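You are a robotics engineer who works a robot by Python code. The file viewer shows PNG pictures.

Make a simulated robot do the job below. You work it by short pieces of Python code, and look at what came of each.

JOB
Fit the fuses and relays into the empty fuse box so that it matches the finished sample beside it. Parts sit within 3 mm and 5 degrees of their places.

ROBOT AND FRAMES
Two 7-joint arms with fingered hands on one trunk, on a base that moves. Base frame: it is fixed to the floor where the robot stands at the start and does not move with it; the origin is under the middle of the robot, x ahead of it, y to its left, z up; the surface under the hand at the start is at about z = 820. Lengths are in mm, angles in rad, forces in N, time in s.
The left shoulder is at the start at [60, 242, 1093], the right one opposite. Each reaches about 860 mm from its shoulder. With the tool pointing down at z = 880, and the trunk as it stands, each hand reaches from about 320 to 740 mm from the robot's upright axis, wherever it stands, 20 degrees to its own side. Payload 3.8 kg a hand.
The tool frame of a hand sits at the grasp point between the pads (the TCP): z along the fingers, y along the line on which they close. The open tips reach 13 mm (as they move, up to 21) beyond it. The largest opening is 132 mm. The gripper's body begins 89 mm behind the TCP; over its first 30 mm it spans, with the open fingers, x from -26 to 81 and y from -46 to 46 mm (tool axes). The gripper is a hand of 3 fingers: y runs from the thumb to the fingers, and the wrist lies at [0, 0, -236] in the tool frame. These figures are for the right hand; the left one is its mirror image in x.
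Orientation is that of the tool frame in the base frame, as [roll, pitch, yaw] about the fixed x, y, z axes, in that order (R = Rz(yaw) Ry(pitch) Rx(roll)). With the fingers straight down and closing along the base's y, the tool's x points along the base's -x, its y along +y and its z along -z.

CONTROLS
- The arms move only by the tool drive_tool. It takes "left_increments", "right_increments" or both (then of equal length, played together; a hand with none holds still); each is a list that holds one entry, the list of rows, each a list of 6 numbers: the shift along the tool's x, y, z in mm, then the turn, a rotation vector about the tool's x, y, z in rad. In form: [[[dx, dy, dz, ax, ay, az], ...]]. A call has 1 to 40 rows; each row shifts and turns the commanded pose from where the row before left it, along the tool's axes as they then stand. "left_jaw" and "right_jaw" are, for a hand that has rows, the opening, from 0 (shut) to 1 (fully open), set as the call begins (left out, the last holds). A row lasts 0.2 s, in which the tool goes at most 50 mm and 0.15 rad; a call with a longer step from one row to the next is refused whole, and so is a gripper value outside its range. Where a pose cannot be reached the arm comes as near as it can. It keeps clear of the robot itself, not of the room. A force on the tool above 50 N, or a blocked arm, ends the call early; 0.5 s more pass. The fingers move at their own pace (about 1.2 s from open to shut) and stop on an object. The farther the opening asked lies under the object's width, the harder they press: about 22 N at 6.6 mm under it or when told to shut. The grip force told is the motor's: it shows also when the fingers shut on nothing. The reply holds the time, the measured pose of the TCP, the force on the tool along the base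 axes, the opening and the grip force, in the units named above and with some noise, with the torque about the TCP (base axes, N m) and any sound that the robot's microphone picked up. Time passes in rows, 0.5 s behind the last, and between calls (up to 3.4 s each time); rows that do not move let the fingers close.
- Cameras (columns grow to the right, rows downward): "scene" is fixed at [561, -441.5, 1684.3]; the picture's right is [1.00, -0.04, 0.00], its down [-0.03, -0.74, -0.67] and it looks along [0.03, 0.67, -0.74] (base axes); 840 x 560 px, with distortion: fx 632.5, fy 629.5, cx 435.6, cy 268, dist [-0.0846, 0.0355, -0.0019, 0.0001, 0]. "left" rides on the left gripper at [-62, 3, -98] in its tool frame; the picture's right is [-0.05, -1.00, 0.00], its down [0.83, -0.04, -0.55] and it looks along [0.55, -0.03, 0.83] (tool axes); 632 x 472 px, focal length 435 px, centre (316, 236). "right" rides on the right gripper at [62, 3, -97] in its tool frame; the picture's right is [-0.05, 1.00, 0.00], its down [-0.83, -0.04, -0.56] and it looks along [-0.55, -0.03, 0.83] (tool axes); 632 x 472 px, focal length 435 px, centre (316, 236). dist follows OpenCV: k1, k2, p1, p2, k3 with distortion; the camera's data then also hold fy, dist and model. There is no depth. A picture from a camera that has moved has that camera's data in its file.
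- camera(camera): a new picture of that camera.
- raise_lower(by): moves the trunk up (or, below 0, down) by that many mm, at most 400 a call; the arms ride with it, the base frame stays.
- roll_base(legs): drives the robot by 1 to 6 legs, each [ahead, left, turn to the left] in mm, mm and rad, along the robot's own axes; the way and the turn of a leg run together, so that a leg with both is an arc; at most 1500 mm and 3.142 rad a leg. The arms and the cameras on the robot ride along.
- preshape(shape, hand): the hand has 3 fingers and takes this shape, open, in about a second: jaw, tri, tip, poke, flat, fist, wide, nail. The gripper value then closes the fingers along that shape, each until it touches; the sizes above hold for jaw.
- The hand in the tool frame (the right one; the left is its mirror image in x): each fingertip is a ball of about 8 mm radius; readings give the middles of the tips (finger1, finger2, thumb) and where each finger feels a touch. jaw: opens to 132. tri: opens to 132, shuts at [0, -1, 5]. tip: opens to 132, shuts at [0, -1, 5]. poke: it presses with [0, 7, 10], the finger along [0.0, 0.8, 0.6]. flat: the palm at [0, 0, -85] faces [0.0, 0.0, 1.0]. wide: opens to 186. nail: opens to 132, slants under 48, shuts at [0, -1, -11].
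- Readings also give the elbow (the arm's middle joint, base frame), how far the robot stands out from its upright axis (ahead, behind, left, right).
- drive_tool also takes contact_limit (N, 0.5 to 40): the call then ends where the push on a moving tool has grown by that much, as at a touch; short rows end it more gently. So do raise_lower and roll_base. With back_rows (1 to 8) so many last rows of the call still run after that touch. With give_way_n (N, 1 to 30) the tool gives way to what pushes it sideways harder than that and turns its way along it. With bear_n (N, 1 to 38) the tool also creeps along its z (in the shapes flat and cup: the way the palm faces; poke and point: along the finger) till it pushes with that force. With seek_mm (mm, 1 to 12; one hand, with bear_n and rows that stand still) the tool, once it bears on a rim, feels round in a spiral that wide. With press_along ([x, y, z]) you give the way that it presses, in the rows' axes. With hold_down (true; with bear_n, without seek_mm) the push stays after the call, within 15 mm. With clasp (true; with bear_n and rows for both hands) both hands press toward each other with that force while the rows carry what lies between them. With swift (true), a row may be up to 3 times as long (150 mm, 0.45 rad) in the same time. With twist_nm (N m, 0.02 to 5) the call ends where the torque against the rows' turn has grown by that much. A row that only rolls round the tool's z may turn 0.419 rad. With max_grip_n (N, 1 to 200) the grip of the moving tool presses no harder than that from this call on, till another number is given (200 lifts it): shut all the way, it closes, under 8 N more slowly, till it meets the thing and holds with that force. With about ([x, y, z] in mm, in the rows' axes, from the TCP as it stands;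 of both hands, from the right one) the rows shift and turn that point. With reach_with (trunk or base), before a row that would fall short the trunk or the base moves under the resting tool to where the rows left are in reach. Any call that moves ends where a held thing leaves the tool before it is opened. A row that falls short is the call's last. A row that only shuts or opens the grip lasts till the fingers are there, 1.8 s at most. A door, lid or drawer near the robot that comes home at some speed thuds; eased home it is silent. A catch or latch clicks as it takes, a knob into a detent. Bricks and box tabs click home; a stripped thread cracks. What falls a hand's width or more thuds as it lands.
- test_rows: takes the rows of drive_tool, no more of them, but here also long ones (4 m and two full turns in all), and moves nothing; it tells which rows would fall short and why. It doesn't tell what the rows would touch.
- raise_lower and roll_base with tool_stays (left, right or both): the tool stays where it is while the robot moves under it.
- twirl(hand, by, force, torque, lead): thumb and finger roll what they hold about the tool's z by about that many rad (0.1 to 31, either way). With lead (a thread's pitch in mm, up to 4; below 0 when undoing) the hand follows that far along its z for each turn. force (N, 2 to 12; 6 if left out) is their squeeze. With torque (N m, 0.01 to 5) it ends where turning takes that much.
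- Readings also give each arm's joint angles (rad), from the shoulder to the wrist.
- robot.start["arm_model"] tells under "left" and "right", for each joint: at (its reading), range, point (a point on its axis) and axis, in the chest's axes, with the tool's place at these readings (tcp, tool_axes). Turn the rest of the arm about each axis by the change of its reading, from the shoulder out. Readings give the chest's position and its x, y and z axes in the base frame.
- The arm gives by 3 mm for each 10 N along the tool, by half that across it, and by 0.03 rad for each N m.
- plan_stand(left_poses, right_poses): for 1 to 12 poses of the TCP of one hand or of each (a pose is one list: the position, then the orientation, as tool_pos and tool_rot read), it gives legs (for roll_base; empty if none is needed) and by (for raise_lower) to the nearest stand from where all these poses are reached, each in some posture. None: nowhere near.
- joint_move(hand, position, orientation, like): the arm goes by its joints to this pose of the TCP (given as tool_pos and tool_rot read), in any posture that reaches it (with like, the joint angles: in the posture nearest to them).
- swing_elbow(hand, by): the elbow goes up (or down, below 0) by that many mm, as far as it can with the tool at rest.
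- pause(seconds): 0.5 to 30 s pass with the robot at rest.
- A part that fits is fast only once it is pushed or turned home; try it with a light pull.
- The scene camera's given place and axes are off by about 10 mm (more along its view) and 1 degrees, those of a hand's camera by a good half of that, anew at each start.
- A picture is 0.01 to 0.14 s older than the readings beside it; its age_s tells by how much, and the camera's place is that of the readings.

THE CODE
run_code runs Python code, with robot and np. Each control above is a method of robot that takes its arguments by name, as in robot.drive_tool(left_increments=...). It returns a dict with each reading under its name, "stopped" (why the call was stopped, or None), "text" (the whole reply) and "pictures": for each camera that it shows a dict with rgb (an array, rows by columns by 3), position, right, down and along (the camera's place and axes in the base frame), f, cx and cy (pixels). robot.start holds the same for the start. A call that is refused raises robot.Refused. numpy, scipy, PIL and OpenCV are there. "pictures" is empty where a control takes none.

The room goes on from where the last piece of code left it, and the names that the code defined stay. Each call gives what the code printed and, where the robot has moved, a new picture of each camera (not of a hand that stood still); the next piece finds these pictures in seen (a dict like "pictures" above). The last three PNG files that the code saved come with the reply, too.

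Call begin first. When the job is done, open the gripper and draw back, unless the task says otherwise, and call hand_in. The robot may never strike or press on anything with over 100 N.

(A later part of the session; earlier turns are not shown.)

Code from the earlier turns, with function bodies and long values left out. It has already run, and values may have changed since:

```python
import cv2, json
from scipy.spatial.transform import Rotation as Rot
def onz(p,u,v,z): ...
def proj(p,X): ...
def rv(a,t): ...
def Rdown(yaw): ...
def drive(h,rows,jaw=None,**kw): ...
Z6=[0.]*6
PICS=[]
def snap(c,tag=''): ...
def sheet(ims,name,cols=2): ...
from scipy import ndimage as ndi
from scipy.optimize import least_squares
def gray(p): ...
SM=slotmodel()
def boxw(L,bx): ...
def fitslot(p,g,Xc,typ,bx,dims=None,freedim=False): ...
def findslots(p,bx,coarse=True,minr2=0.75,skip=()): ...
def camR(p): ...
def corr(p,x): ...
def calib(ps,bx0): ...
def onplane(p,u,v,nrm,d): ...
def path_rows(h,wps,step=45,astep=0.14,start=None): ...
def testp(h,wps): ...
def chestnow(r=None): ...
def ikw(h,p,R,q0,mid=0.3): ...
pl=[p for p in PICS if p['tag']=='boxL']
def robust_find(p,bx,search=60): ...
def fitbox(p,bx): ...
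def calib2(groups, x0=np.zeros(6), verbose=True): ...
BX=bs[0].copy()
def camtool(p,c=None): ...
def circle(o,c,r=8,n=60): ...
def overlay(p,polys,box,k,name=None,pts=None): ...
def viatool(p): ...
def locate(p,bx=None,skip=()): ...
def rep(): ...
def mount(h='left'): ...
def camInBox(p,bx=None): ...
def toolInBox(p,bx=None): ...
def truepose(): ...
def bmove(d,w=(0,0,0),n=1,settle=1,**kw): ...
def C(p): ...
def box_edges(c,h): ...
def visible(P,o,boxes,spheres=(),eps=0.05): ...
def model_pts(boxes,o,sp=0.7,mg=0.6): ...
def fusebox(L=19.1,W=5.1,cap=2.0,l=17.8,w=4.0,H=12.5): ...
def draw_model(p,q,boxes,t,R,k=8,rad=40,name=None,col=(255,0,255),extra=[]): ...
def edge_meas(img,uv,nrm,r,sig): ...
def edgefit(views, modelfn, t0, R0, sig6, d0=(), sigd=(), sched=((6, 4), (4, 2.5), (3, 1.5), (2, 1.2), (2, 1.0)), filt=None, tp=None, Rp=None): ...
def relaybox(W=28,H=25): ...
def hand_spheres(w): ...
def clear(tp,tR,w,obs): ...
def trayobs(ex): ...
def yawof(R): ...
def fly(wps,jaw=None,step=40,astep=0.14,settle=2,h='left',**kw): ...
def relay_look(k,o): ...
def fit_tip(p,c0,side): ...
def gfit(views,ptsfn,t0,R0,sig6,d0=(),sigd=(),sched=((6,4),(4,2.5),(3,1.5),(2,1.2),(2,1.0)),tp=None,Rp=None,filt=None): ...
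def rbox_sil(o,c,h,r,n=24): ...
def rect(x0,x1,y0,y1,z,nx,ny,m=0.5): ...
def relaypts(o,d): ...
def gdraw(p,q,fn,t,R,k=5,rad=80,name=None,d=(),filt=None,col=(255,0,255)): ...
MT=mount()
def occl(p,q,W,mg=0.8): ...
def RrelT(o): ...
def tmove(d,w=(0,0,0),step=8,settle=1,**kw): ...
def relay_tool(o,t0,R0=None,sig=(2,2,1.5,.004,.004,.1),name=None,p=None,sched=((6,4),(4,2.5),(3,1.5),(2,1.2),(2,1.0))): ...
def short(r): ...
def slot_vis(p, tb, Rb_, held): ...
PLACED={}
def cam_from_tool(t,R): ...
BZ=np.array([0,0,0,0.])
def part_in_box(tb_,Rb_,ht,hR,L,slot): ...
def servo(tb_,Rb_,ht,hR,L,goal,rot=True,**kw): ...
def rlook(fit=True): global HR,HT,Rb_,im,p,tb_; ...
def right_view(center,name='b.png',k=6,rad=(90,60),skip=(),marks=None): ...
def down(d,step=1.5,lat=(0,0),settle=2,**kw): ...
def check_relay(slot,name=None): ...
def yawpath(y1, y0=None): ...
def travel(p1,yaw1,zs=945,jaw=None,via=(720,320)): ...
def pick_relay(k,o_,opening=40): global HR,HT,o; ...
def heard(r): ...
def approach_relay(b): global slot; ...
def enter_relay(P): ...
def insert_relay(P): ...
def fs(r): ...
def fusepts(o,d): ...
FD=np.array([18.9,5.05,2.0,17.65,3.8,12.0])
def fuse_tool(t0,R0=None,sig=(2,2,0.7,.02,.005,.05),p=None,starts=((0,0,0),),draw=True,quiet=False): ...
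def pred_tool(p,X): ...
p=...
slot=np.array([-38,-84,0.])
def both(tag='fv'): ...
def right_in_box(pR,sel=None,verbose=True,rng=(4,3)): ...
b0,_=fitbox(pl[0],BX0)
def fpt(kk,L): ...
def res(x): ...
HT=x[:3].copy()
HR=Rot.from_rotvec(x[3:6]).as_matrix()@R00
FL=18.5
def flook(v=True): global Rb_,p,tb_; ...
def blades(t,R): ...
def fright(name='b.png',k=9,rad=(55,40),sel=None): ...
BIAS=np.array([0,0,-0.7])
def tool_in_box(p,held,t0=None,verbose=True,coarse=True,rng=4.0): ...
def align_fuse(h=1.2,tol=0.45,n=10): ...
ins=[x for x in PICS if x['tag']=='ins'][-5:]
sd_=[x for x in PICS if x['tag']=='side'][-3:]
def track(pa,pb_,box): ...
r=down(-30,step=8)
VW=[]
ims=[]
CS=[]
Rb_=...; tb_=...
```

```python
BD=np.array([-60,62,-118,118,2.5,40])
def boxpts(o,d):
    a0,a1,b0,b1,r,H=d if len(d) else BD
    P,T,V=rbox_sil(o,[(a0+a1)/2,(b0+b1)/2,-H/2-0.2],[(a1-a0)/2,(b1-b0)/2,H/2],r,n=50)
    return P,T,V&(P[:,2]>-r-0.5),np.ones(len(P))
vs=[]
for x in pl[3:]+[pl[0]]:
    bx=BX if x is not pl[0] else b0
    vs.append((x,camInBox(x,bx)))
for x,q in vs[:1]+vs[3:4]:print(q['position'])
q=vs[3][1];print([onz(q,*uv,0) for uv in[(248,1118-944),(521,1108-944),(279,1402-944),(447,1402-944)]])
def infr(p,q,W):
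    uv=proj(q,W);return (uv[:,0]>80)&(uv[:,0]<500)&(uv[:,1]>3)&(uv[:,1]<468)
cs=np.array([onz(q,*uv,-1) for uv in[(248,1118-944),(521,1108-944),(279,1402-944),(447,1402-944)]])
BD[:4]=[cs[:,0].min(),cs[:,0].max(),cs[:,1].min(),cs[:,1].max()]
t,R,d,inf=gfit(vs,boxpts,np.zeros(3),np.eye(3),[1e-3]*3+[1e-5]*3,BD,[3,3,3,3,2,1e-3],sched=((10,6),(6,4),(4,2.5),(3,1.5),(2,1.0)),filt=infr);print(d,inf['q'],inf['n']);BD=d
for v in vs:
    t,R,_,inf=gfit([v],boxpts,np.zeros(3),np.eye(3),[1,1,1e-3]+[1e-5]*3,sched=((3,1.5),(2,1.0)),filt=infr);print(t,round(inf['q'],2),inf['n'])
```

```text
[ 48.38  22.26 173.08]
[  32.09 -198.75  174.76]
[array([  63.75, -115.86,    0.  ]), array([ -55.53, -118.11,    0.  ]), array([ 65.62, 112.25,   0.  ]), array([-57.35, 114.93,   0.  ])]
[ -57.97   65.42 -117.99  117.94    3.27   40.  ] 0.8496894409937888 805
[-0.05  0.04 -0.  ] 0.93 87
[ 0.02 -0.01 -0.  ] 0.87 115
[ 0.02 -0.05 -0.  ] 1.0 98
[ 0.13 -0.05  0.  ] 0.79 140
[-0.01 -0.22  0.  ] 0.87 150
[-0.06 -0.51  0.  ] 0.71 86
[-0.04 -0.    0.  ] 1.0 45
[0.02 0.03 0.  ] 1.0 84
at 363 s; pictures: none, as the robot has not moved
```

```python
LM={}   # calibrated tops of fitted fuses: key -> (t,R)
def tool_in_box(p,held,t0=None,verbose=True,coarse=True,rng=4.0):
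    Rb=rv([0,0,1],BX[3]);q=C(p);R0=Rb.T@camR(q)@camR(MT).T
    tr=Rb.T@(q['position']-BX[:3])-R0@MT['position']+BIAS
    t=tr.copy() if t0 is None else np.array(t0,float);R=R0;g=gray(p);g=g/(ndi.gaussian_filter(cv2.medianBlur(g.astype(np.uint8),19).astype(float),2)+3)*130
    img=p['rgb'].astype(np.float32)
    cq=cam_from_tool(t,R);uv=proj(cq,SM[:,:3]);ok=slot_vis(p,t,R,held)&(uv[:,0]>8)&(uv[:,0]<624)&(uv[:,1]>10)&(uv[:,1]<464)&(SM[:,3]==0)
    if coarse and ok.any():
        gs=ndi.gaussian_filter(g,0.5);c=SM[ok,:3]
        def ring(hx,hy):return np.array([[x,y,0] for x in np.linspace(-hx,hx,5)*0.8 for y in(-hy,hy)]+[[x,0,0] for x in(-hx,hx)])
        rim,outr=ring(3.55,1.25),np.array([[x,y,0] for x in np.linspace(-3,3,5) for y in(-2.4,2.4)]);inn=np.array([[x,0,0] for x in np.linspace(-2.4,2.4,5)])
        G=np.array([[a,b,0] for a in np.arange(-rng,rng+.01,.3) for b in np.arange(-rng,rng+.01,.3)])
        def m(pts):
            X=(c[None,:,None]+pts[None,None]-G[:,None,None]).reshape(-1,3);return ndi.map_coordinates(gs,proj(cq,X).T[::-1],order=1,mode='nearest').reshape(len(G),len(c),-1).mean(2)
        mr=m(rim);sc=(np.clip(mr-m(outr),-20,60)+0.5*np.clip(mr-m(inn),-20,120)).sum(1);t=t+G[sc.argmax()]
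    for it,(rr,sg) in enumerate(((6,4),(4,2.5),(2.5,1.5),(2,1))):
        cq=cam_from_tool(t,R);idx=[];uvs=[]
        for i in np.where(ok)[0]:
            f=fitslot(cq,g,SM[i,:3],0,BZ)
            if f and f[1]>0.65 and np.abs(f[3]).max()<(1.0 if it<2 else 0.5) and f[2][1]>10:idx.append(i);uvs.append(f[0])
        uvs=np.array(uvs).reshape(-1,2)
        P,T,V,_=boxpts(cq['position'],());W=np.full(len(P),0.45)
        V=V&(np.abs(P-cq['position'])[:,:2].max(1)<170)&(P[:,0]<50)
        if PLACED:V&=visible(P,cq['position'],[(c_,h_+1.5) for c_,h_ in PLACED.values()])
        for kk,(lt,lR) in LM.items():
            P2,T2,V2,W2=fusepts(lR.T@(cq['position']-lt),());top=P2[:,2]>-0.01;P2=P2@lR.T+lt
            V2=V2&top&visible(P2,cq['position'],[v for k2,v in PLACED.items() if k2!=kk])
            P,T,V,W=np.vstack([P,P2]),np.vstack([T,T2@lR.T]),np.r_[V,V2],np.r_[W,W2*0.5]
        Wt=(P-t)@R;V&=occl(p,None,Wt,2.5)
        if held[2]:V&=visible((Wt-held[0])@held[1],held[1].T@(MT['position']-held[0]),[(c_,h_+1.2) for c_,h_ in held[2]])
        u=proj(cq,P);V&=(u[:,0]>5)&(u[:,0]<627)&(u[:,1]>5)&(u[:,1]<467)&~((u[:,1]>230)&((u[:,0]<150)|(u[:,0]>425)))
        P,T,W,u=P[V],T[V],W[V],u[V]
        if len(P):
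            e=proj(cq,P+0.1*T)-u;e/=np.linalg.norm(e,axis=1)[:,None];nr=np.c_[-e[:,1],e[:,0]];off,w=edge_meas(img,u,nr,rr,sg);me=u+nr*off[:,None];W=W*w
        def res(x):
            c=cam_from_tool(x[:3],Rot.from_rotvec(x[3:]).as_matrix()@R0)
            return np.r_[(proj(c,SM[idx,:3])-uvs).ravel()/0.15 if idx else [],W*((proj(c,P)-me)*nr).sum(1)/max(0.25,sg*0.25) if len(P) else [],x[3:]/[.002,.002,.002],(x[:3]-tr)/[3,3,0.6]]
        s=least_squares(res,np.r_[t,Rot.from_matrix(R@R0.T).as_rotvec()],loss='soft_l1',f_scale=1.0,x_scale=[1,1,1,.01,.01,.01]);t=s.x[:3];R=Rot.from_rotvec(s.x[3:]).as_matrix()@R0
    p['idx'],p['uv']=np.array(idx),uvs;p['tb'],p['Rb']=t,R;p['edges']=P
    p['erms']=float(np.median(np.abs(((proj(cam_from_tool(t,R),P)-me)*nr).sum(1)))) if len(P) else -1
    if verbose:print('  tool in box',t,'vs read',t-tr,'drot',(s.x[3:]*1000).round(1),'slots',len(idx),'/',ok.sum(),'edges',len(P),round(p['erms'],2))
    return t,R,len(idx)
for x in ins:
    a,b,n=tool_in_box(x,(HT,HR,fusebox(*FD)));part_in_box(a,b,HT,HR,FL,slot)
```

```text
tool in box [-38.92 -90.69  15.87] vs read [-0.01 -0.6  -0.41] drot [ 0.  -0.1  0.2] slots 1 / 5 edges 4 0.03
  TIP err [-0.82 -0.23  1.02] rot mrad [ 1. -6. -2.]
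  tool in box [-38.12 -90.52  15.93] vs read [-0.41 -1.59 -0.22] drot [ 0.2 -0.   0.4] slots 1 / 4 edges 5 0.07
  TIP err [-0.03 -0.06  1.09] rot mrad [ 1. -4. -3.]
  tool in box [-38.55 -90.61  14.06] vs read [ 0.1  -0.96 -0.09] drot [ 0.2 -0.   0.5] slots 1 / 5 edges 6 0.07
  TIP err [-0.45 -0.18 -0.8 ] rot mrad [-1. -5. -2.]
  tool in box [-38.47 -90.59  13.82] vs read [ 0.15 -0.95 -0.13] drot [ 0.1 -0.   0.4] slots 1 / 5 edges 6 0.06
  TIP err [-0.38 -0.17 -1.04] rot mrad [-1. -5. -2.]
  tool in box [-39.03 -90.71  12.69] vs read [-0.71 -1.27 -0.02] drot [0.3 0.  0.7] slots 1 / 4 edges 6 0.1
  TIP err [-0.91 -0.3  -2.18] rot mrad [-2. -7. -2.]
at 363 s; pictures: none, as the robot has not moved
```

```python
def gmove(db,wb=(0,0,0),n=1,settle=1,**kw):
    # shift db and turn wb, both in box axes
    Rb=rv([0,0,1],BX[3]);return bmove(Rb@np.array(db,float),Rb@np.array(wb,float),n=n,settle=settle,**kw)
def fine_align(lookfn,h=1.0,tol=0.25,n=10,bias=(0,0),maxtilt=0.04):
    Rb=rv([0,0,1],BX[3]);cum=np.zeros(3);S_=[];tilt=np.zeros(3)
    for i in range(n):
        P,w=lookfn();T=Rb@tb_;S_.append(T-cum);c=np.mean(S_,0)
        e=P-slot-[bias[0],bias[1],h];eb=Rb@e;st_=np.round(eb);st_[2]=eb[2]
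        # prefer the grid point that needs the least tilt
        lever=tb_[2]-P[2];et=Rb@(e-np.cross(w*[1,1,0],[0,0,-lever]));st_[:2]=np.round(et[:2])
        d=(T-st_-c)-cum;res_=Rb.T@(eb-st_)
        if i>=2 and np.abs(e[:2]).max()<tol and abs(e[2])<0.8 and np.abs(d[:2]).max()<0.3 and abs(w[2])<0.012:return P
        wb=np.zeros(3)
        if np.abs(res_[:2]).max()>tol*0.7:
            wb=np.array([-res_[1],res_[0],0])/lever;wb[:2]=np.clip(w[:2]+wb[:2],-maxtilt,maxtilt)-w[:2]
        if abs(w[2])>0.008:wb[2]=-w[2]
        if abs(d[2])<0.5 and i<2:d[2]=0.7 if i==0 else -0.7
        gmove(Rb.T@d,wb);cum+=d
    return lookfn()[0]
Rn=rv([0,0,1],BX[3])@HR.T
fly([(boxw(slot+[0,0,45],BX)[0],Rdown(np.pi+BX[3]+0.5)),(boxw(slot+[0,-4,40],BX)[0],Rn)]);P,w=flook()
servo(tb_,Rb_,HT,HR,FL,slot+[0,0,8]);P,w=flook()
servo(tb_,Rb_,HT,HR,FL,slot+[0,0,2.5],rot=False,contact_limit=3)
P=fine_align(lambda:flook(False),bias=(0.1,0));pref=p
```

```text
tool in box [-36.71 -88.7   38.02] vs read [-0.45 -1.63 -0.  ] drot [-0.1  0.2 -0.3] slots 2 / 3 edges 6 0.06
  TIP err [ 1.39  1.7  23.14] rot mrad [-3. -6. -1.]
  tool in box [-39.75 -91.1   22.9 ] vs read [-0.17 -0.72 -0.2 ] drot [ 0.  -0.   0.1] slots 1 / 4 edges 4 0.02
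  TIP err [-1.77 -0.59  8.08] rot mrad [ 5.  2. -2.]
  TIP err [0.33 0.82 2.22] rot mrad [ 4.  5. -1.]
  TIP err [ 0.91 -0.17  1.19] rot mrad [ 8. 32. -2.]
  TIP err [ 0.15 -0.29  0.37] rot mrad [-25.   7.  -2.]
  TIP err [-0.1   0.04  1.19] rot mrad [-8. 10. -2.]
at 371 s; pictures: scene, left
```

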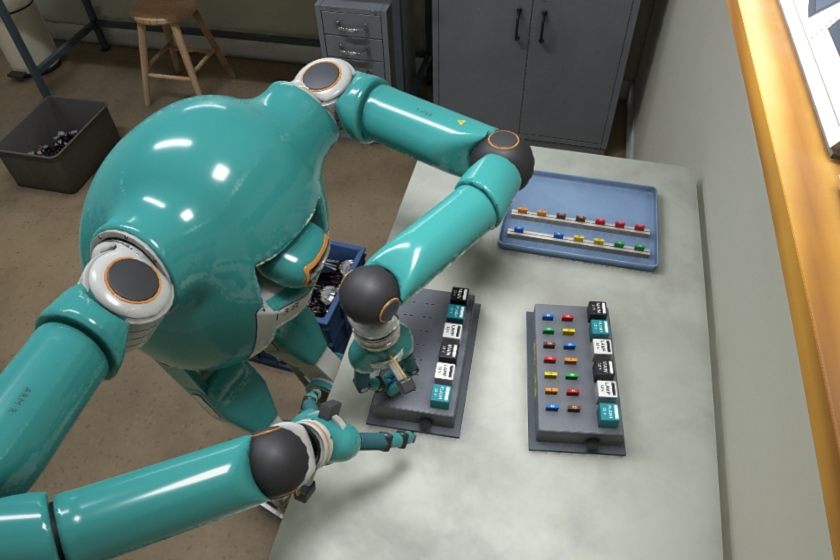

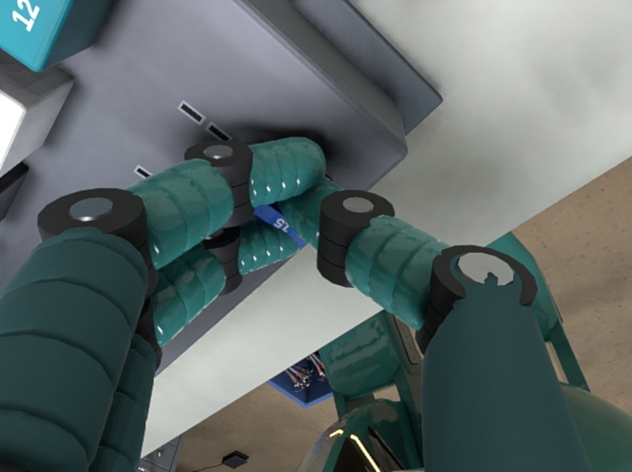

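```python
def step_in(n,lim,box=(273,215,291,231),d=1.0):
    for i in range(n):
        r=down(d,step=d,settle=3);P,w=flook(False);sh=track(pref,p,box)
        print('     F',r['left_mean force'],'shift px',sh,'depth',round(P[2]+sh[1]*0.5,2),heard(r),r['left_touch'])
        if r['left_mean force'][2]>lim or heard(r):break
    return r
r=step_in(5,3.0)
```

```text
TIP err [ 0.   -0.43  0.49] rot mrad [-7. 10. -2.]
     F [0.11, 0.81, 0.6] shift px [0.   0.12 0.99] depth 0.55 [] [None, [8.0, 1.7, 2.9], [2.3, -0.8, 1.7]]
  TIP err [-0.17 -0.33 -0.55] rot mrad [-7. 10. -2.]
     F [0.26, 0.24, 1.43] shift px [0.25 0.62 0.99] depth -0.24 [] [None, [7.7, 2.0, 3.0], [2.3, -1.5, 2.4]]
  TIP err [-0.26 -0.4  -1.5 ] rot mrad [-8.  9. -2.]
     F [0.39, 0.21, 3.04] shift px [0.25 1.25 0.98] depth -0.88 [] [None, [7.9, 1.9, 3.0], [2.5, -0.7, 2.3]]
at 373 s; pictures: scene
```

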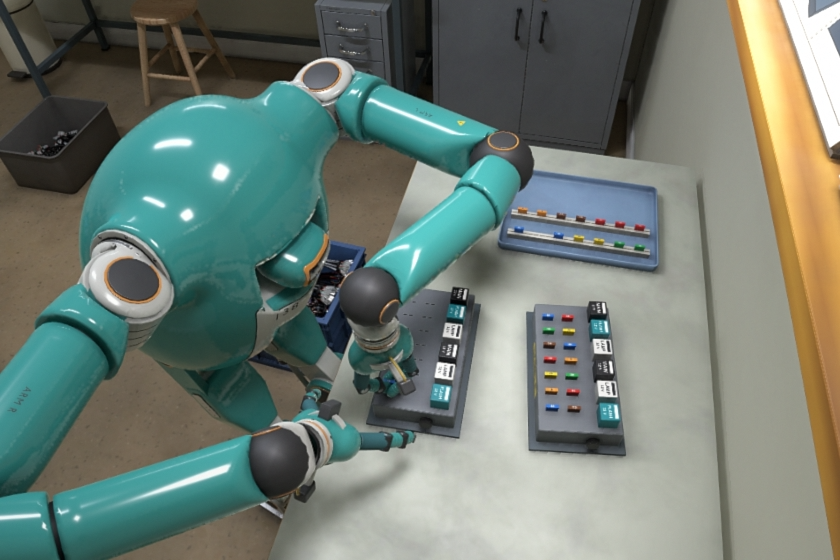

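```python
pR0=snap('right','side');g=pR0['rgb'].astype(float)
def blue(pR):
    g=pR['rgb'].astype(float);m=np.clip(g[...,2]-g[...,1]-15,0,None)[235:265,295:335];yy,xx=np.mgrid[235:265,295:335];return np.array([(m*xx).sum(),(m*yy).sum()])/m.sum(),m.sum()
def rtrack():
    pR=snap('right','side');print('     right: blue',*blue(pR),'bg',track(pR0,pR,(235,205,275,222)),'hand',track(pR0,pR,(315,245,345,275)));return pR
rtrack()
for i in range(3):
    r=step_in(1,3.0,d=1.3);pR=rtrack()
    if heard(r):break
sheet([np.clip((overlay(x,[],(255,190,365,280),7)[::-1,::-1]/255.)**0.6*255,0,255).astype(np.uint8) for x in (pR0,pR)],'a.png')
```

```text
right: blue [301.21 242.61] 418.0 bg [0. 0. 1.] hand [0. 0. 1.]
  TIP err [-0.36 -0.47 -1.89] rot mrad [-8.  9. -2.]
     F [-0.32, 0.04, 4.05] shift px [0.25 1.62 0.98] depth -1.08 [] [None, [7.9, 2.0, 2.5], [2.1, -0.9, 2.2]]
     right: blue [301.38 242.12] 350.0 bg [-0.25  0.    1.  ] hand [ 0.   -1.    0.98]
  TIP err [-0.41 -0.43 -2.15] rot mrad [-9. 10. -2.]
     F [-0.37, 0.47, 5.02] shift px [0.25 1.75 0.98] depth -1.27 [] [None, [7.7, 2.0, 3.2], [2.7, -0.1, 2.6]]
     right: blue [301.36 241.93] 342.0 bg [-0.25  0.    0.99] hand [ 0.12 -1.5   0.98]
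  TIP err [-0.27 -0.48 -2.33] rot mrad [-9. 11. -2.]
     F [-1.14, 0.59, 7.48] shift px [0.12 2.   0.98] depth -1.33 [] [None, [8.3, 1.6, 3.4], [0.8, -0.7, 3.2]]
     right: blue [300.89 241.53] 485.0 bg [-0.75 -0.12  0.99] hand [-0.75 -1.88  0.97]
at 376 s; pictures: scene, a.png
```

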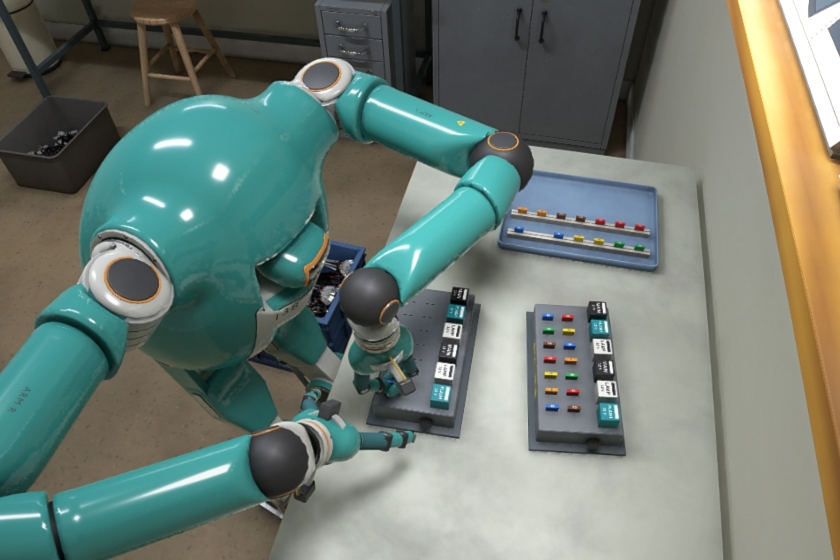

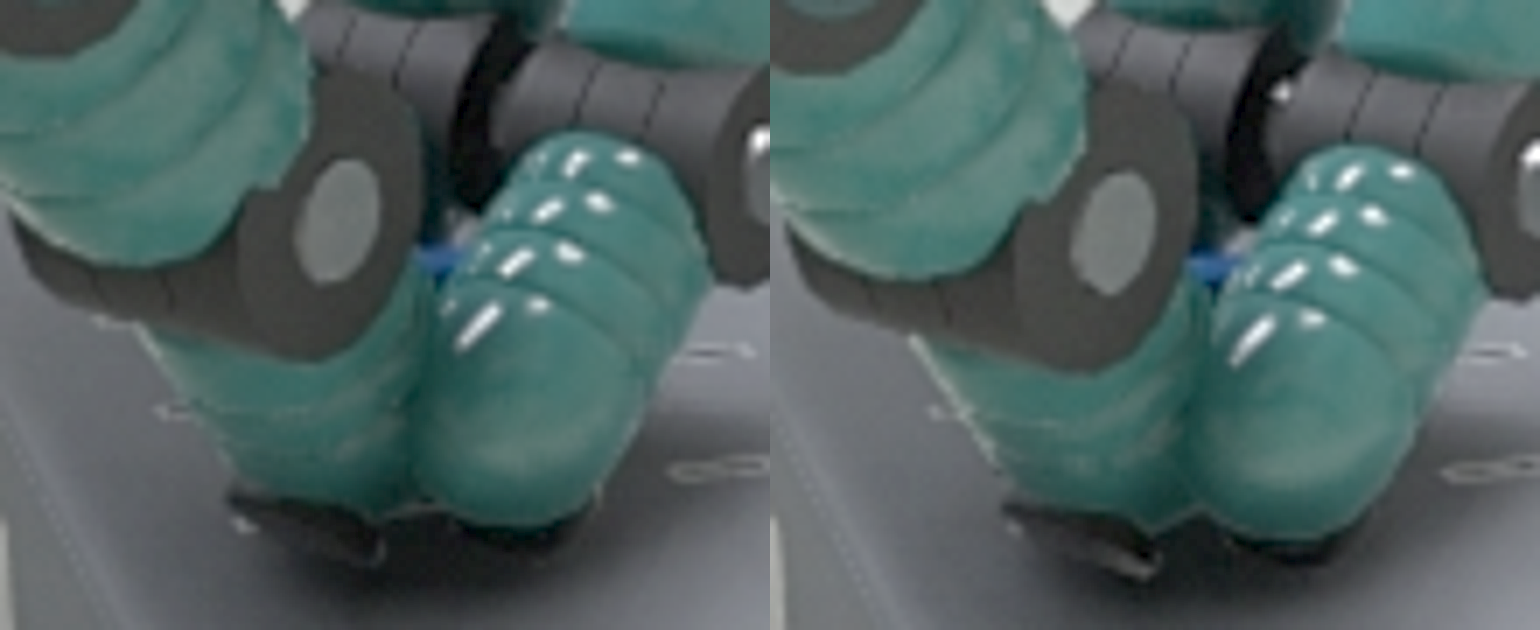

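```python
def feel(db,wb=(0,0,0)):
    r=gmove(db,wb,settle=5);P,w=flook(False);sh=track(pref,p,(273,215,291,231));F=rv([0,0,1],BX[3]).T@np.array(r['left_mean force'])
    print('   cmd',db,'Fbox',F,'shift px',sh[:2],'depth',round(P[2]+sh[1]*0.5,2),heard(r));return r
feel([0,0,3.5])
for d in([0,1,0],[0,1,0],[0,-1,0],[0,-1,0],[0,-1,0],[0,1,0],[0,0.5,0]):r=feel(d)
```

```text
TIP err [-0.15 -0.38 -2.02] rot mrad [-8. 10. -2.]
   cmd [0, 0, 3.5] Fbox [0.16 0.2  0.73] shift px [0.25 1.5 ] depth -1.27 []
  TIP err [-0.09 -0.37 -1.98] rot mrad [-8. 10. -1.]
   cmd [0, 1, 0] Fbox [0.38 0.4  1.23] shift px [0.12 1.5 ] depth -1.23 []
  TIP err [-0.06  0.11 -1.82] rot mrad [-10.  11.  -2.]
   cmd [0, 1, 0] Fbox [ 0.71 -1.42  0.51] shift px [0.   1.62] depth -1.0 []
  TIP err [-0.04  0.13 -1.75] rot mrad [-9. 11. -2.]
   cmd [0, -1, 0] Fbox [ 0.83 -1.75  0.66] shift px [0.   1.62] depth -0.94 []
  TIP err [ 0.07 -0.05 -1.67] rot mrad [-9. 11. -2.]
   cmd [0, -1, 0] Fbox [ 0.56 -0.84  0.35] shift px [0.  1.5] depth -0.92 []
  TIP err [ 0.27 -0.55 -1.55] rot mrad [-8. 10. -3.]
   cmd [0, -1, 0] Fbox [0.09 1.36 0.32] shift px [0.   1.12] depth -0.99 []
  TIP err [ 0.26 -0.46 -1.66] rot mrad [-8. 10. -2.]
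   cmd [0, 1, 0] Fbox [0.1  1.08 2.61] shift px [-0.12  1.5 ] depth -0.91 []
  TIP err [ 0.3  -0.34 -1.5 ] rot mrad [-9. 10. -3.]
   cmd [0, 0.5, 0] Fbox [-0.05  0.42  1.11] shift px [0.   1.38] depth -0.82 []
at 387 s; pictures: scene
```

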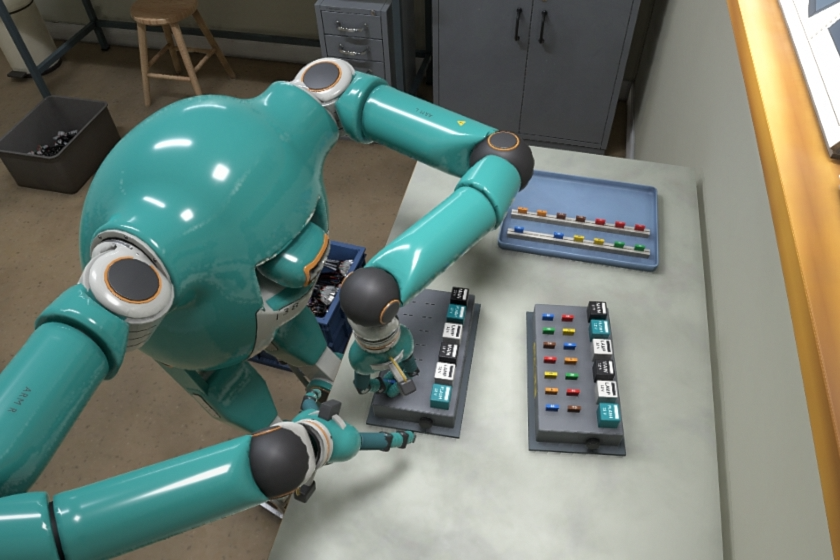

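```python
for i in range(5):
    r=feel([0,0,-2.0])
    if r['left_mean force'][2]>15 or heard(r):break
print(r['left_fingertips'],r['left_touch'])
pR=rtrack()
r=feel([0,0,r['left_mean force'][2]*0.45]);pR=rtrack()
```

```text
TIP err [ 0.19 -0.4  -1.97] rot mrad [-9. 10. -2.]
   cmd [0, 0, -2.0] Fbox [0.02 0.68 4.25] shift px [0.12 2.25] depth -0.84 []
  TIP err [-0.03 -0.54 -2.53] rot mrad [-9. 10. -2.]
   cmd [0, 0, -2.0] Fbox [0.11 1.29 8.86] shift px [-0.38  2.62] depth -1.22 []
  TIP err [-0.15 -0.67 -2.64] rot mrad [-10.   9.  -2.]
   cmd [0, 0, -2.0] Fbox [-0.1   1.57 11.3 ] shift px [-0.88  2.75] depth -1.26 []
  TIP err [-0.37 -0.78 -2.91] rot mrad [-11.   8.  -3.]
   cmd [0, 0, -2.0] Fbox [-0.12  2.32 15.67] shift px [-1.38  3.  ] depth -1.41 []
[[-12.6, -0.3, 2.4], [11.5, 4.8, 3.2], [-0.7, -3.9, 2.2]] [None, [8.1, 2.5, 3.2], [0.0, -0.8, 4.4]]
     right: blue [299.58 241.18] 491.0 bg [-1.75 -0.5   0.97] hand [-1.5  -3.25  0.97]
  TIP err [-0.11 -0.45 -2.03] rot mrad [-8.  9. -2.]
   cmd [0, 0, 7.0515] Fbox [0.41 0.46 1.22] shift px [0.12 1.25] depth -1.41 []
     right: blue [301.41 241.18] 439.0 bg [ 0.12 -0.62  0.97] hand [ 0.   -2.    0.98]
at 393 s; pictures: scene
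```

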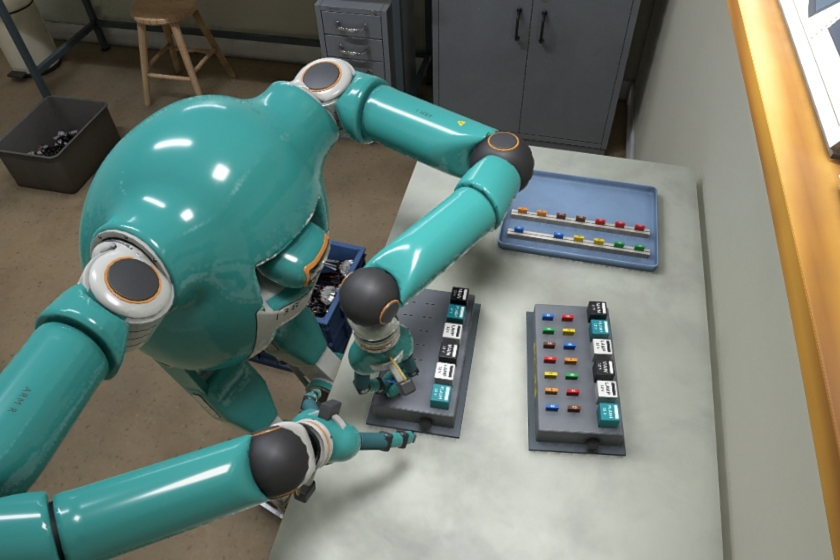

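```python
ims=[]
def gstate(r):
    tp=np.array(r['left_fingertips']);d=tp[1]-tp[2];print('   grip',r['left_grasp_force'],'tips',tp.tolist(),'angle',round(np.degrees(np.arctan2(d[1],d[0])),1),'dist',round(np.linalg.norm(d),1),'F',r['left_mean force'],'T',r['left_wrist_torque'],'touch',r.get('left_touch'),r['stopped'])
    p=snap('left','g');ims.append(overlay(p,[],(230,150,360,270),5));return np.arctan2(d[1],d[0])
r=drive('left',[Z6]*3);a0=gstate(r)
r=drive('left',[Z6]*3,jaw=0,max_grip_n=15);a1=gstate(r)
sheet(ims,'a.png')
```

```text
grip 21.8 tips [[-12.6, -0.3, 2.4], [11.5, 4.8, 3.2], [0.1, -3.6, 3.5]] angle 36.4 dist 14.2 F [0.84, 0.33, 1.15] T [0.02, -0.04, -0.01] touch [None, [8.2, 1.3, 2.3], [0.8, -1.2, 2.3]] None
   grip 15.8 tips [[-12.6, -0.3, 2.4], [12.5, 5.0, 4.2], [0.1, -3.6, 3.5]] angle 34.7 dist 15.1 F [1.21, 0.21, 1.32] T [0.0, 0.02, -0.03] touch [None, [7.7, 2.1, 3.3], [1.1, -0.6, 3.6]] None
at 395 s; pictures: scene, a.png
```

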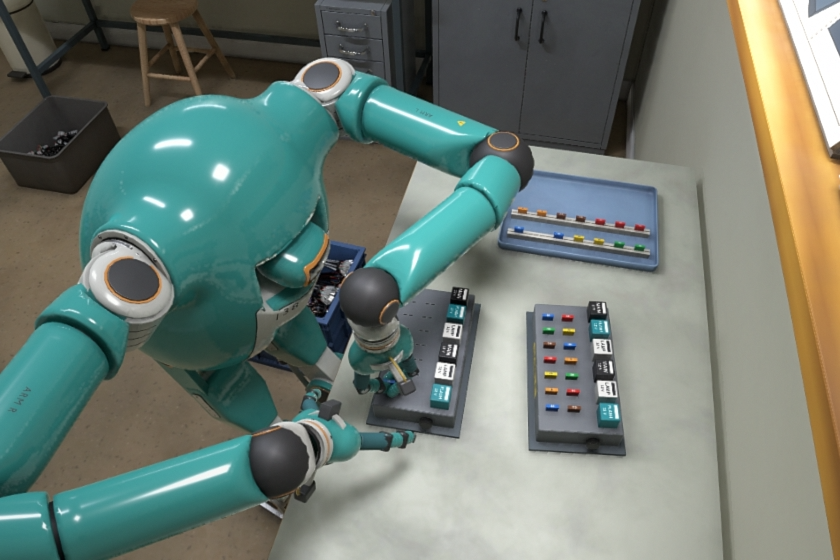

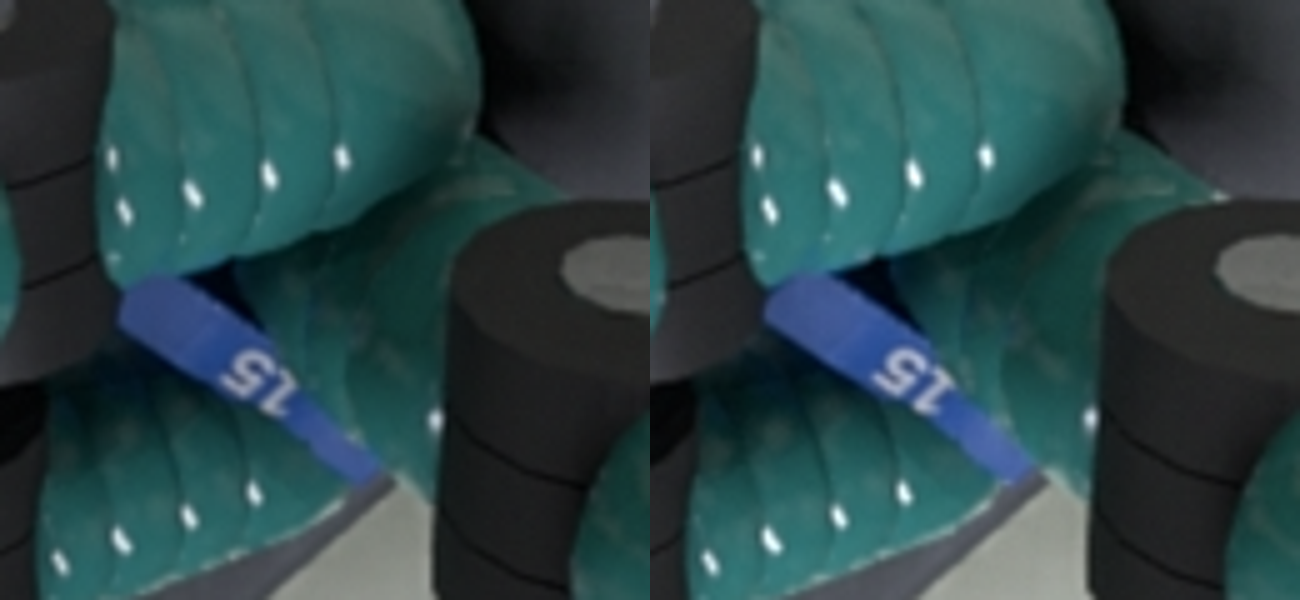

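```python
ims=[]
for f in(9,5,2.5,1):
    r=drive('left',[Z6]*3,jaw=0,max_grip_n=f);a1=gstate(r)
sheet(ims,'a.png')
```

```text
grip 9.7 tips [[-12.2, 0.4, 3.7], [12.5, 5.0, 4.2], [0.1, -3.6, 3.5]] angle 34.7 dist 15.1 F [1.24, 0.47, 2.63] T [0.02, -0.01, 0.02] touch [None, [8.1, 1.1, 2.8], [1.1, -0.9, 4.3]] None
   grip 5.1 tips [[-12.4, 3.2, 2.9], [11.2, 5.9, 4.0], [-0.4, -4.6, 3.3]] angle 42.2 dist 15.7 F [0.88, 0.31, 2.56] T [-0.03, -0.01, 0.05] touch [None, [6.9, 1.5, 3.7], [1.9, -1.2, 4.7]] None
   grip 2.6 tips [[-12.2, 3.7, 3.3], [11.2, 5.9, 4.0], [-0.4, -4.6, 3.3]] angle 42.2 dist 15.7 F [1.01, 0.42, 2.72] T [-0.01, -0.01, 0.0] touch [None, [7.0, 2.2, 4.2], [1.5, -2.3, 3.1]] None
   grip 0.7 tips [[-12.2, 6.1, 5.8], [12.7, 6.7, 5.4], [-0.4, -4.6, 3.3]] angle 40.8 dist 17.4 F [0.99, 0.54, 3.54] T [-0.01, -0.01, 0.02] touch [None, [6.9, 3.3, 4.8], [0.8, -3.6, 6.4]] None
at 397 s; pictures: scene, a.png
```

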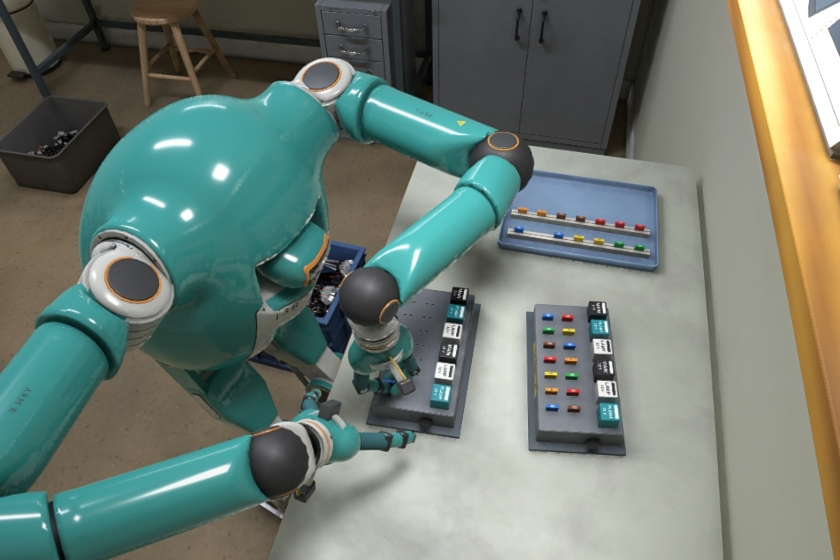

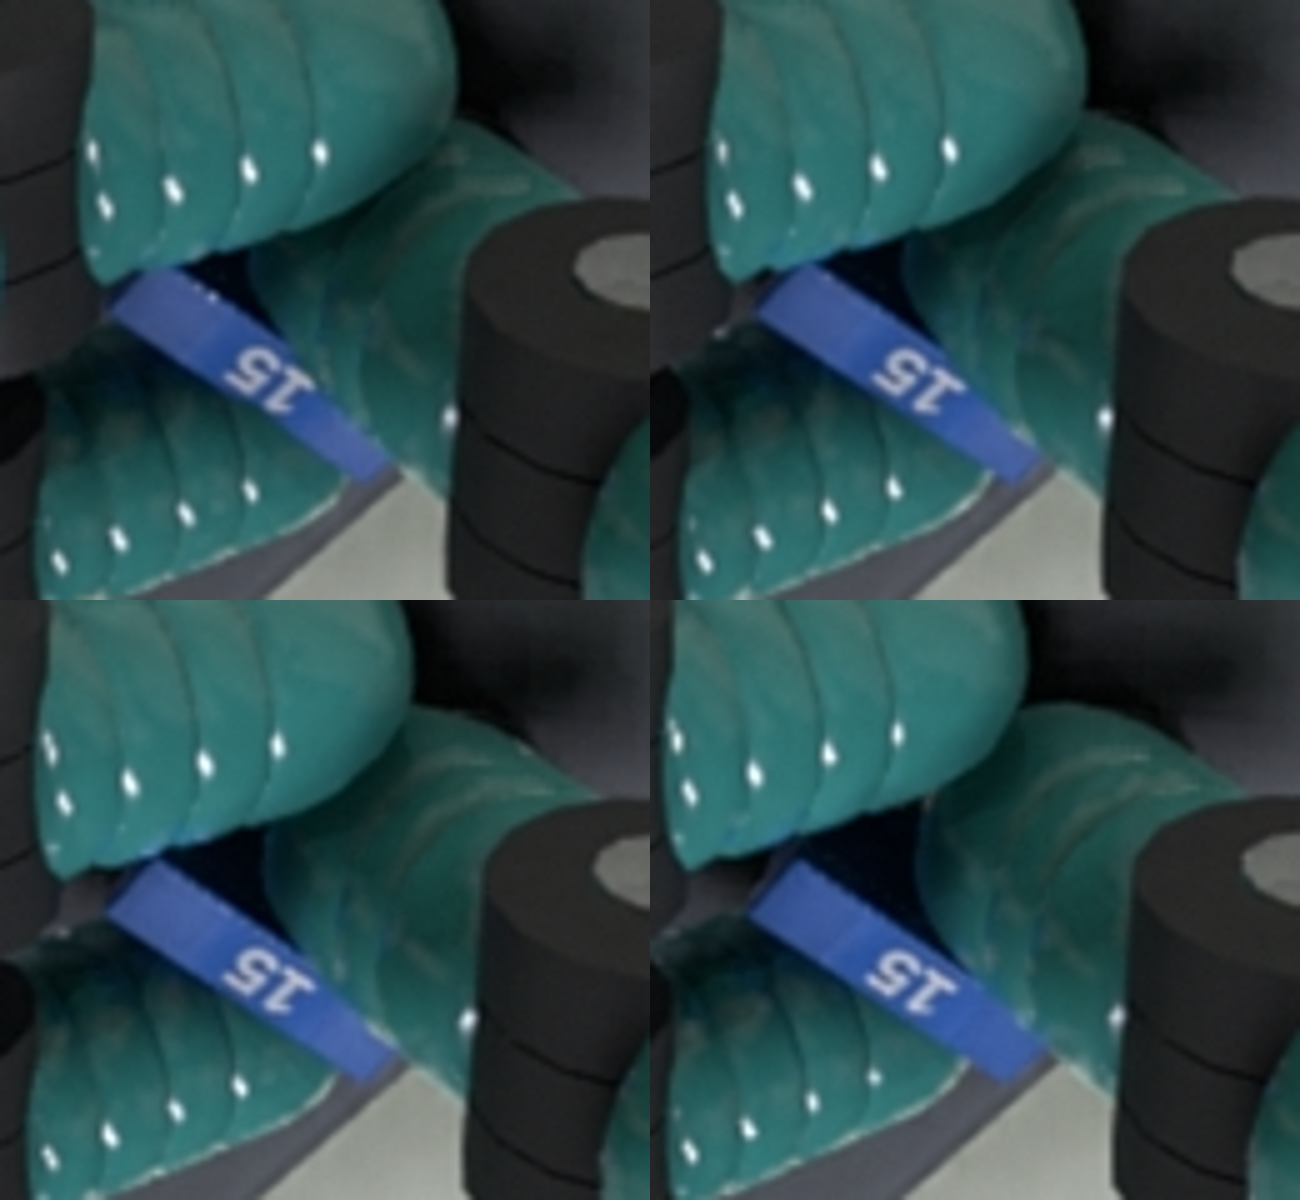

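```python
ims=[]
r=drive('left',[Z6]*3,jaw=10/132,max_grip_n=6);gstate(r)
r=down(-3,step=1.5,settle=3);gstate(r)
p=snap('left','ins');tb_,Rb_,n=tool_in_box(p,(HT,HR,fusebox(*FD)))
def fuse_in_box(p,tb_,Rb_,t0,R0=np.eye(3),sig=(.6,.6,1.5,.15,.1,.05),k=6):
    cq=cam_from_tool(tb_,Rb_);fl=lambda p,q,W:occl(p,q,(W-tb_)@Rb_,0.3)
    t,R,d,inf=gfit([(p,cq)],fusepts,np.array(t0,float),R0,sig,filt=fl,sched=((6,4),(4,2.5),(3,2),(2,1.2),(2,1.0)))
    print('  fuse top - slot',t-slot,'rot',(Rot.from_matrix(R).as_rotvec()*1000).round(0),'q',round(inf['q'],2),inf['n'],'sd',inf['sd'][:3]);return t,R,gdraw(p,cq,fusepts,t,R,k=k,rad=50,filt=fl)
t,R,im=fuse_in_box(p,tb_,Rb_,slot+[0,0,17.2])
pR,im2=right_view(slot+[0,0,9],name=None,k=6,rad=(50,50))
sheet([im,np.clip((im2/255.)**0.7*255,0,255).astype(np.uint8)],'a.png')
```

```text
grip 0.1 tips [[-11.9, 13.8, 4.2], [11.9, 12.3, 4.1], [0.0, -13.6, 3.7]] angle 65.3 dist 28.5 F [0.89, 0.6, 3.3] T [-0.03, 0.02, -0.01] touch [None, None, [-5.2, -15.8, 13.3]] None
   grip 0.0 tips [[-12.7, 13.1, 5.0], [11.9, 12.3, 4.1], [-0.7, -17.4, 5.3]] angle 67.0 dist 32.3 F [0.27, -0.08, 2.76] T [-0.05, 0.06, 0.02] touch [None, None, [-5.2, -18.4, 15.7]] None
  tool in box [-38.53 -91.07  15.95] vs read [ 0.31 -0.46 -0.05] drot [ 0.4 -0.   1. ] slots 1 / 1 edges 23 0.05
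  fuse top - slot [-0.74 -0.08 17.41] rot [ 10. -92.  -0.] q 0.69 138 sd [0.17 0.33 0.52]
at 400 s; pictures: scene, left, a.png
```

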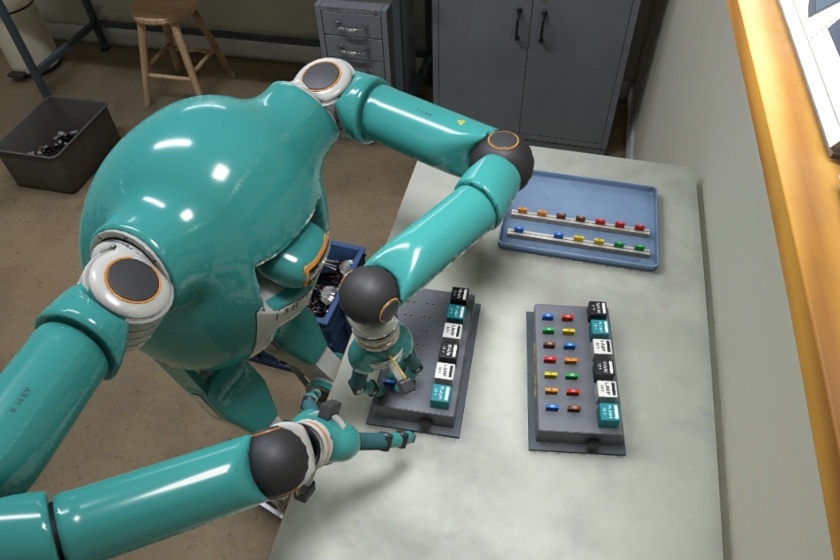

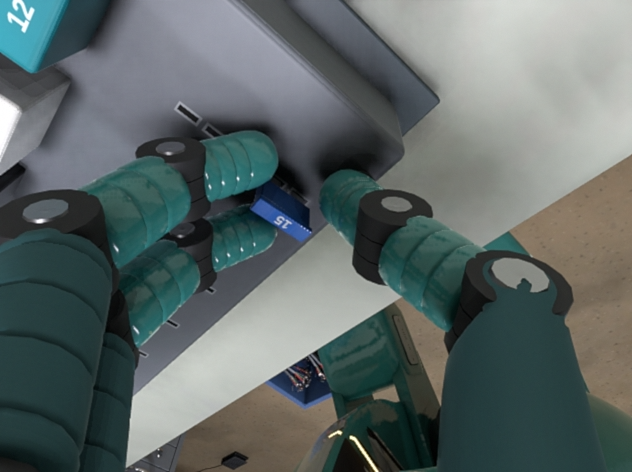

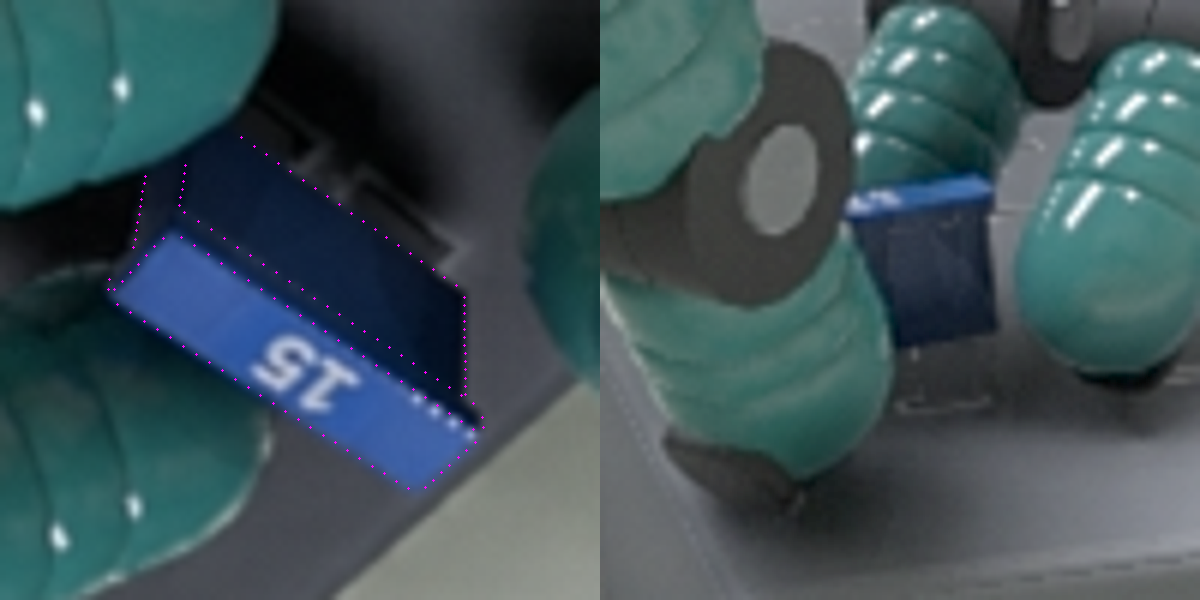

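```python
r=down(-6,step=1.5,settle=2);fs(r);r=down(-25,step=6);fs(r)
pR=snap('right','side');rc=right_in_box(pR,rng=(6,5));c=proj(rc,slot+[0,0,9])[0].round()
fly([(boxw(slot+[0,-12,48],BX)[0],rv([0,0,1],BX[3]+np.pi/2)@rv([0,1,0],-0.15)@Rdown(0))],jaw=30/132)
p=snap('left','ins');tb_,Rb_,n=tool_in_box(p,(None,None,None));cq=cam_from_tool(tb_,Rb_)
t,R,d,inf=gfit([(p,cq),(pR,rc)],fusepts,t,R,(1,1,1.5,.15,.1,.05),sched=((6,4),(4,2.5),(3,2),(2,1.2),(2,1.0)))
print(t-slot,(Rot.from_matrix(R).as_rotvec()*1000).round(0),inf['q'],'tips',[t+R@[s,0,-18.5]-slot for s in(-4.7,4.7)])
G=lambda x:np.clip((x/255.)**0.7*255,0,255).astype(np.uint8)
c2=proj(cq,slot+[0,0,9])[0].round()
sheet([G(overlay(pR,[],(c[0]-35,c[1]-35,c[0]+35,c[1]+35),10)[::-1,::-1]),G(overlay(p,[],(c2[0]-35,c2[1]-35,c2[0]+35,c2[1]+35),10)[::-1,::-1])],'a.png')
```

```text
t 401.6 pos [503.7, 41.8, 889.4] F [0.46, -0.03, -0.16] T [0.01, 0.04, 0.0] w 10.9 g 0.0  []
   t 403.1 pos [504.2, 41.5, 911.8] F [0.04, -0.03, 0.4] T [0.01, 0.01, 0.0] w 10.9 g 0.0  []
  right cam (1.5, -0.5) 5 / 20 [0.6 1.7 1.6] [ 1.52 -0.32  0.22] 0.09
  tool in box [-38.43 -95.03  48.7 ] vs read [-0.23 -0.06  0.22] drot [ 2.1  1.8 -0.3] slots 20 / 22 edges 22 0.31
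[-0.62  0.08 17.37] [ 14. -88. -10.] 0.7035830618892508 tips [array([-3.68,  0.37, -1.46]), array([ 5.68,  0.28, -0.64])]
at 405 s; pictures: scene, left, a.png
```

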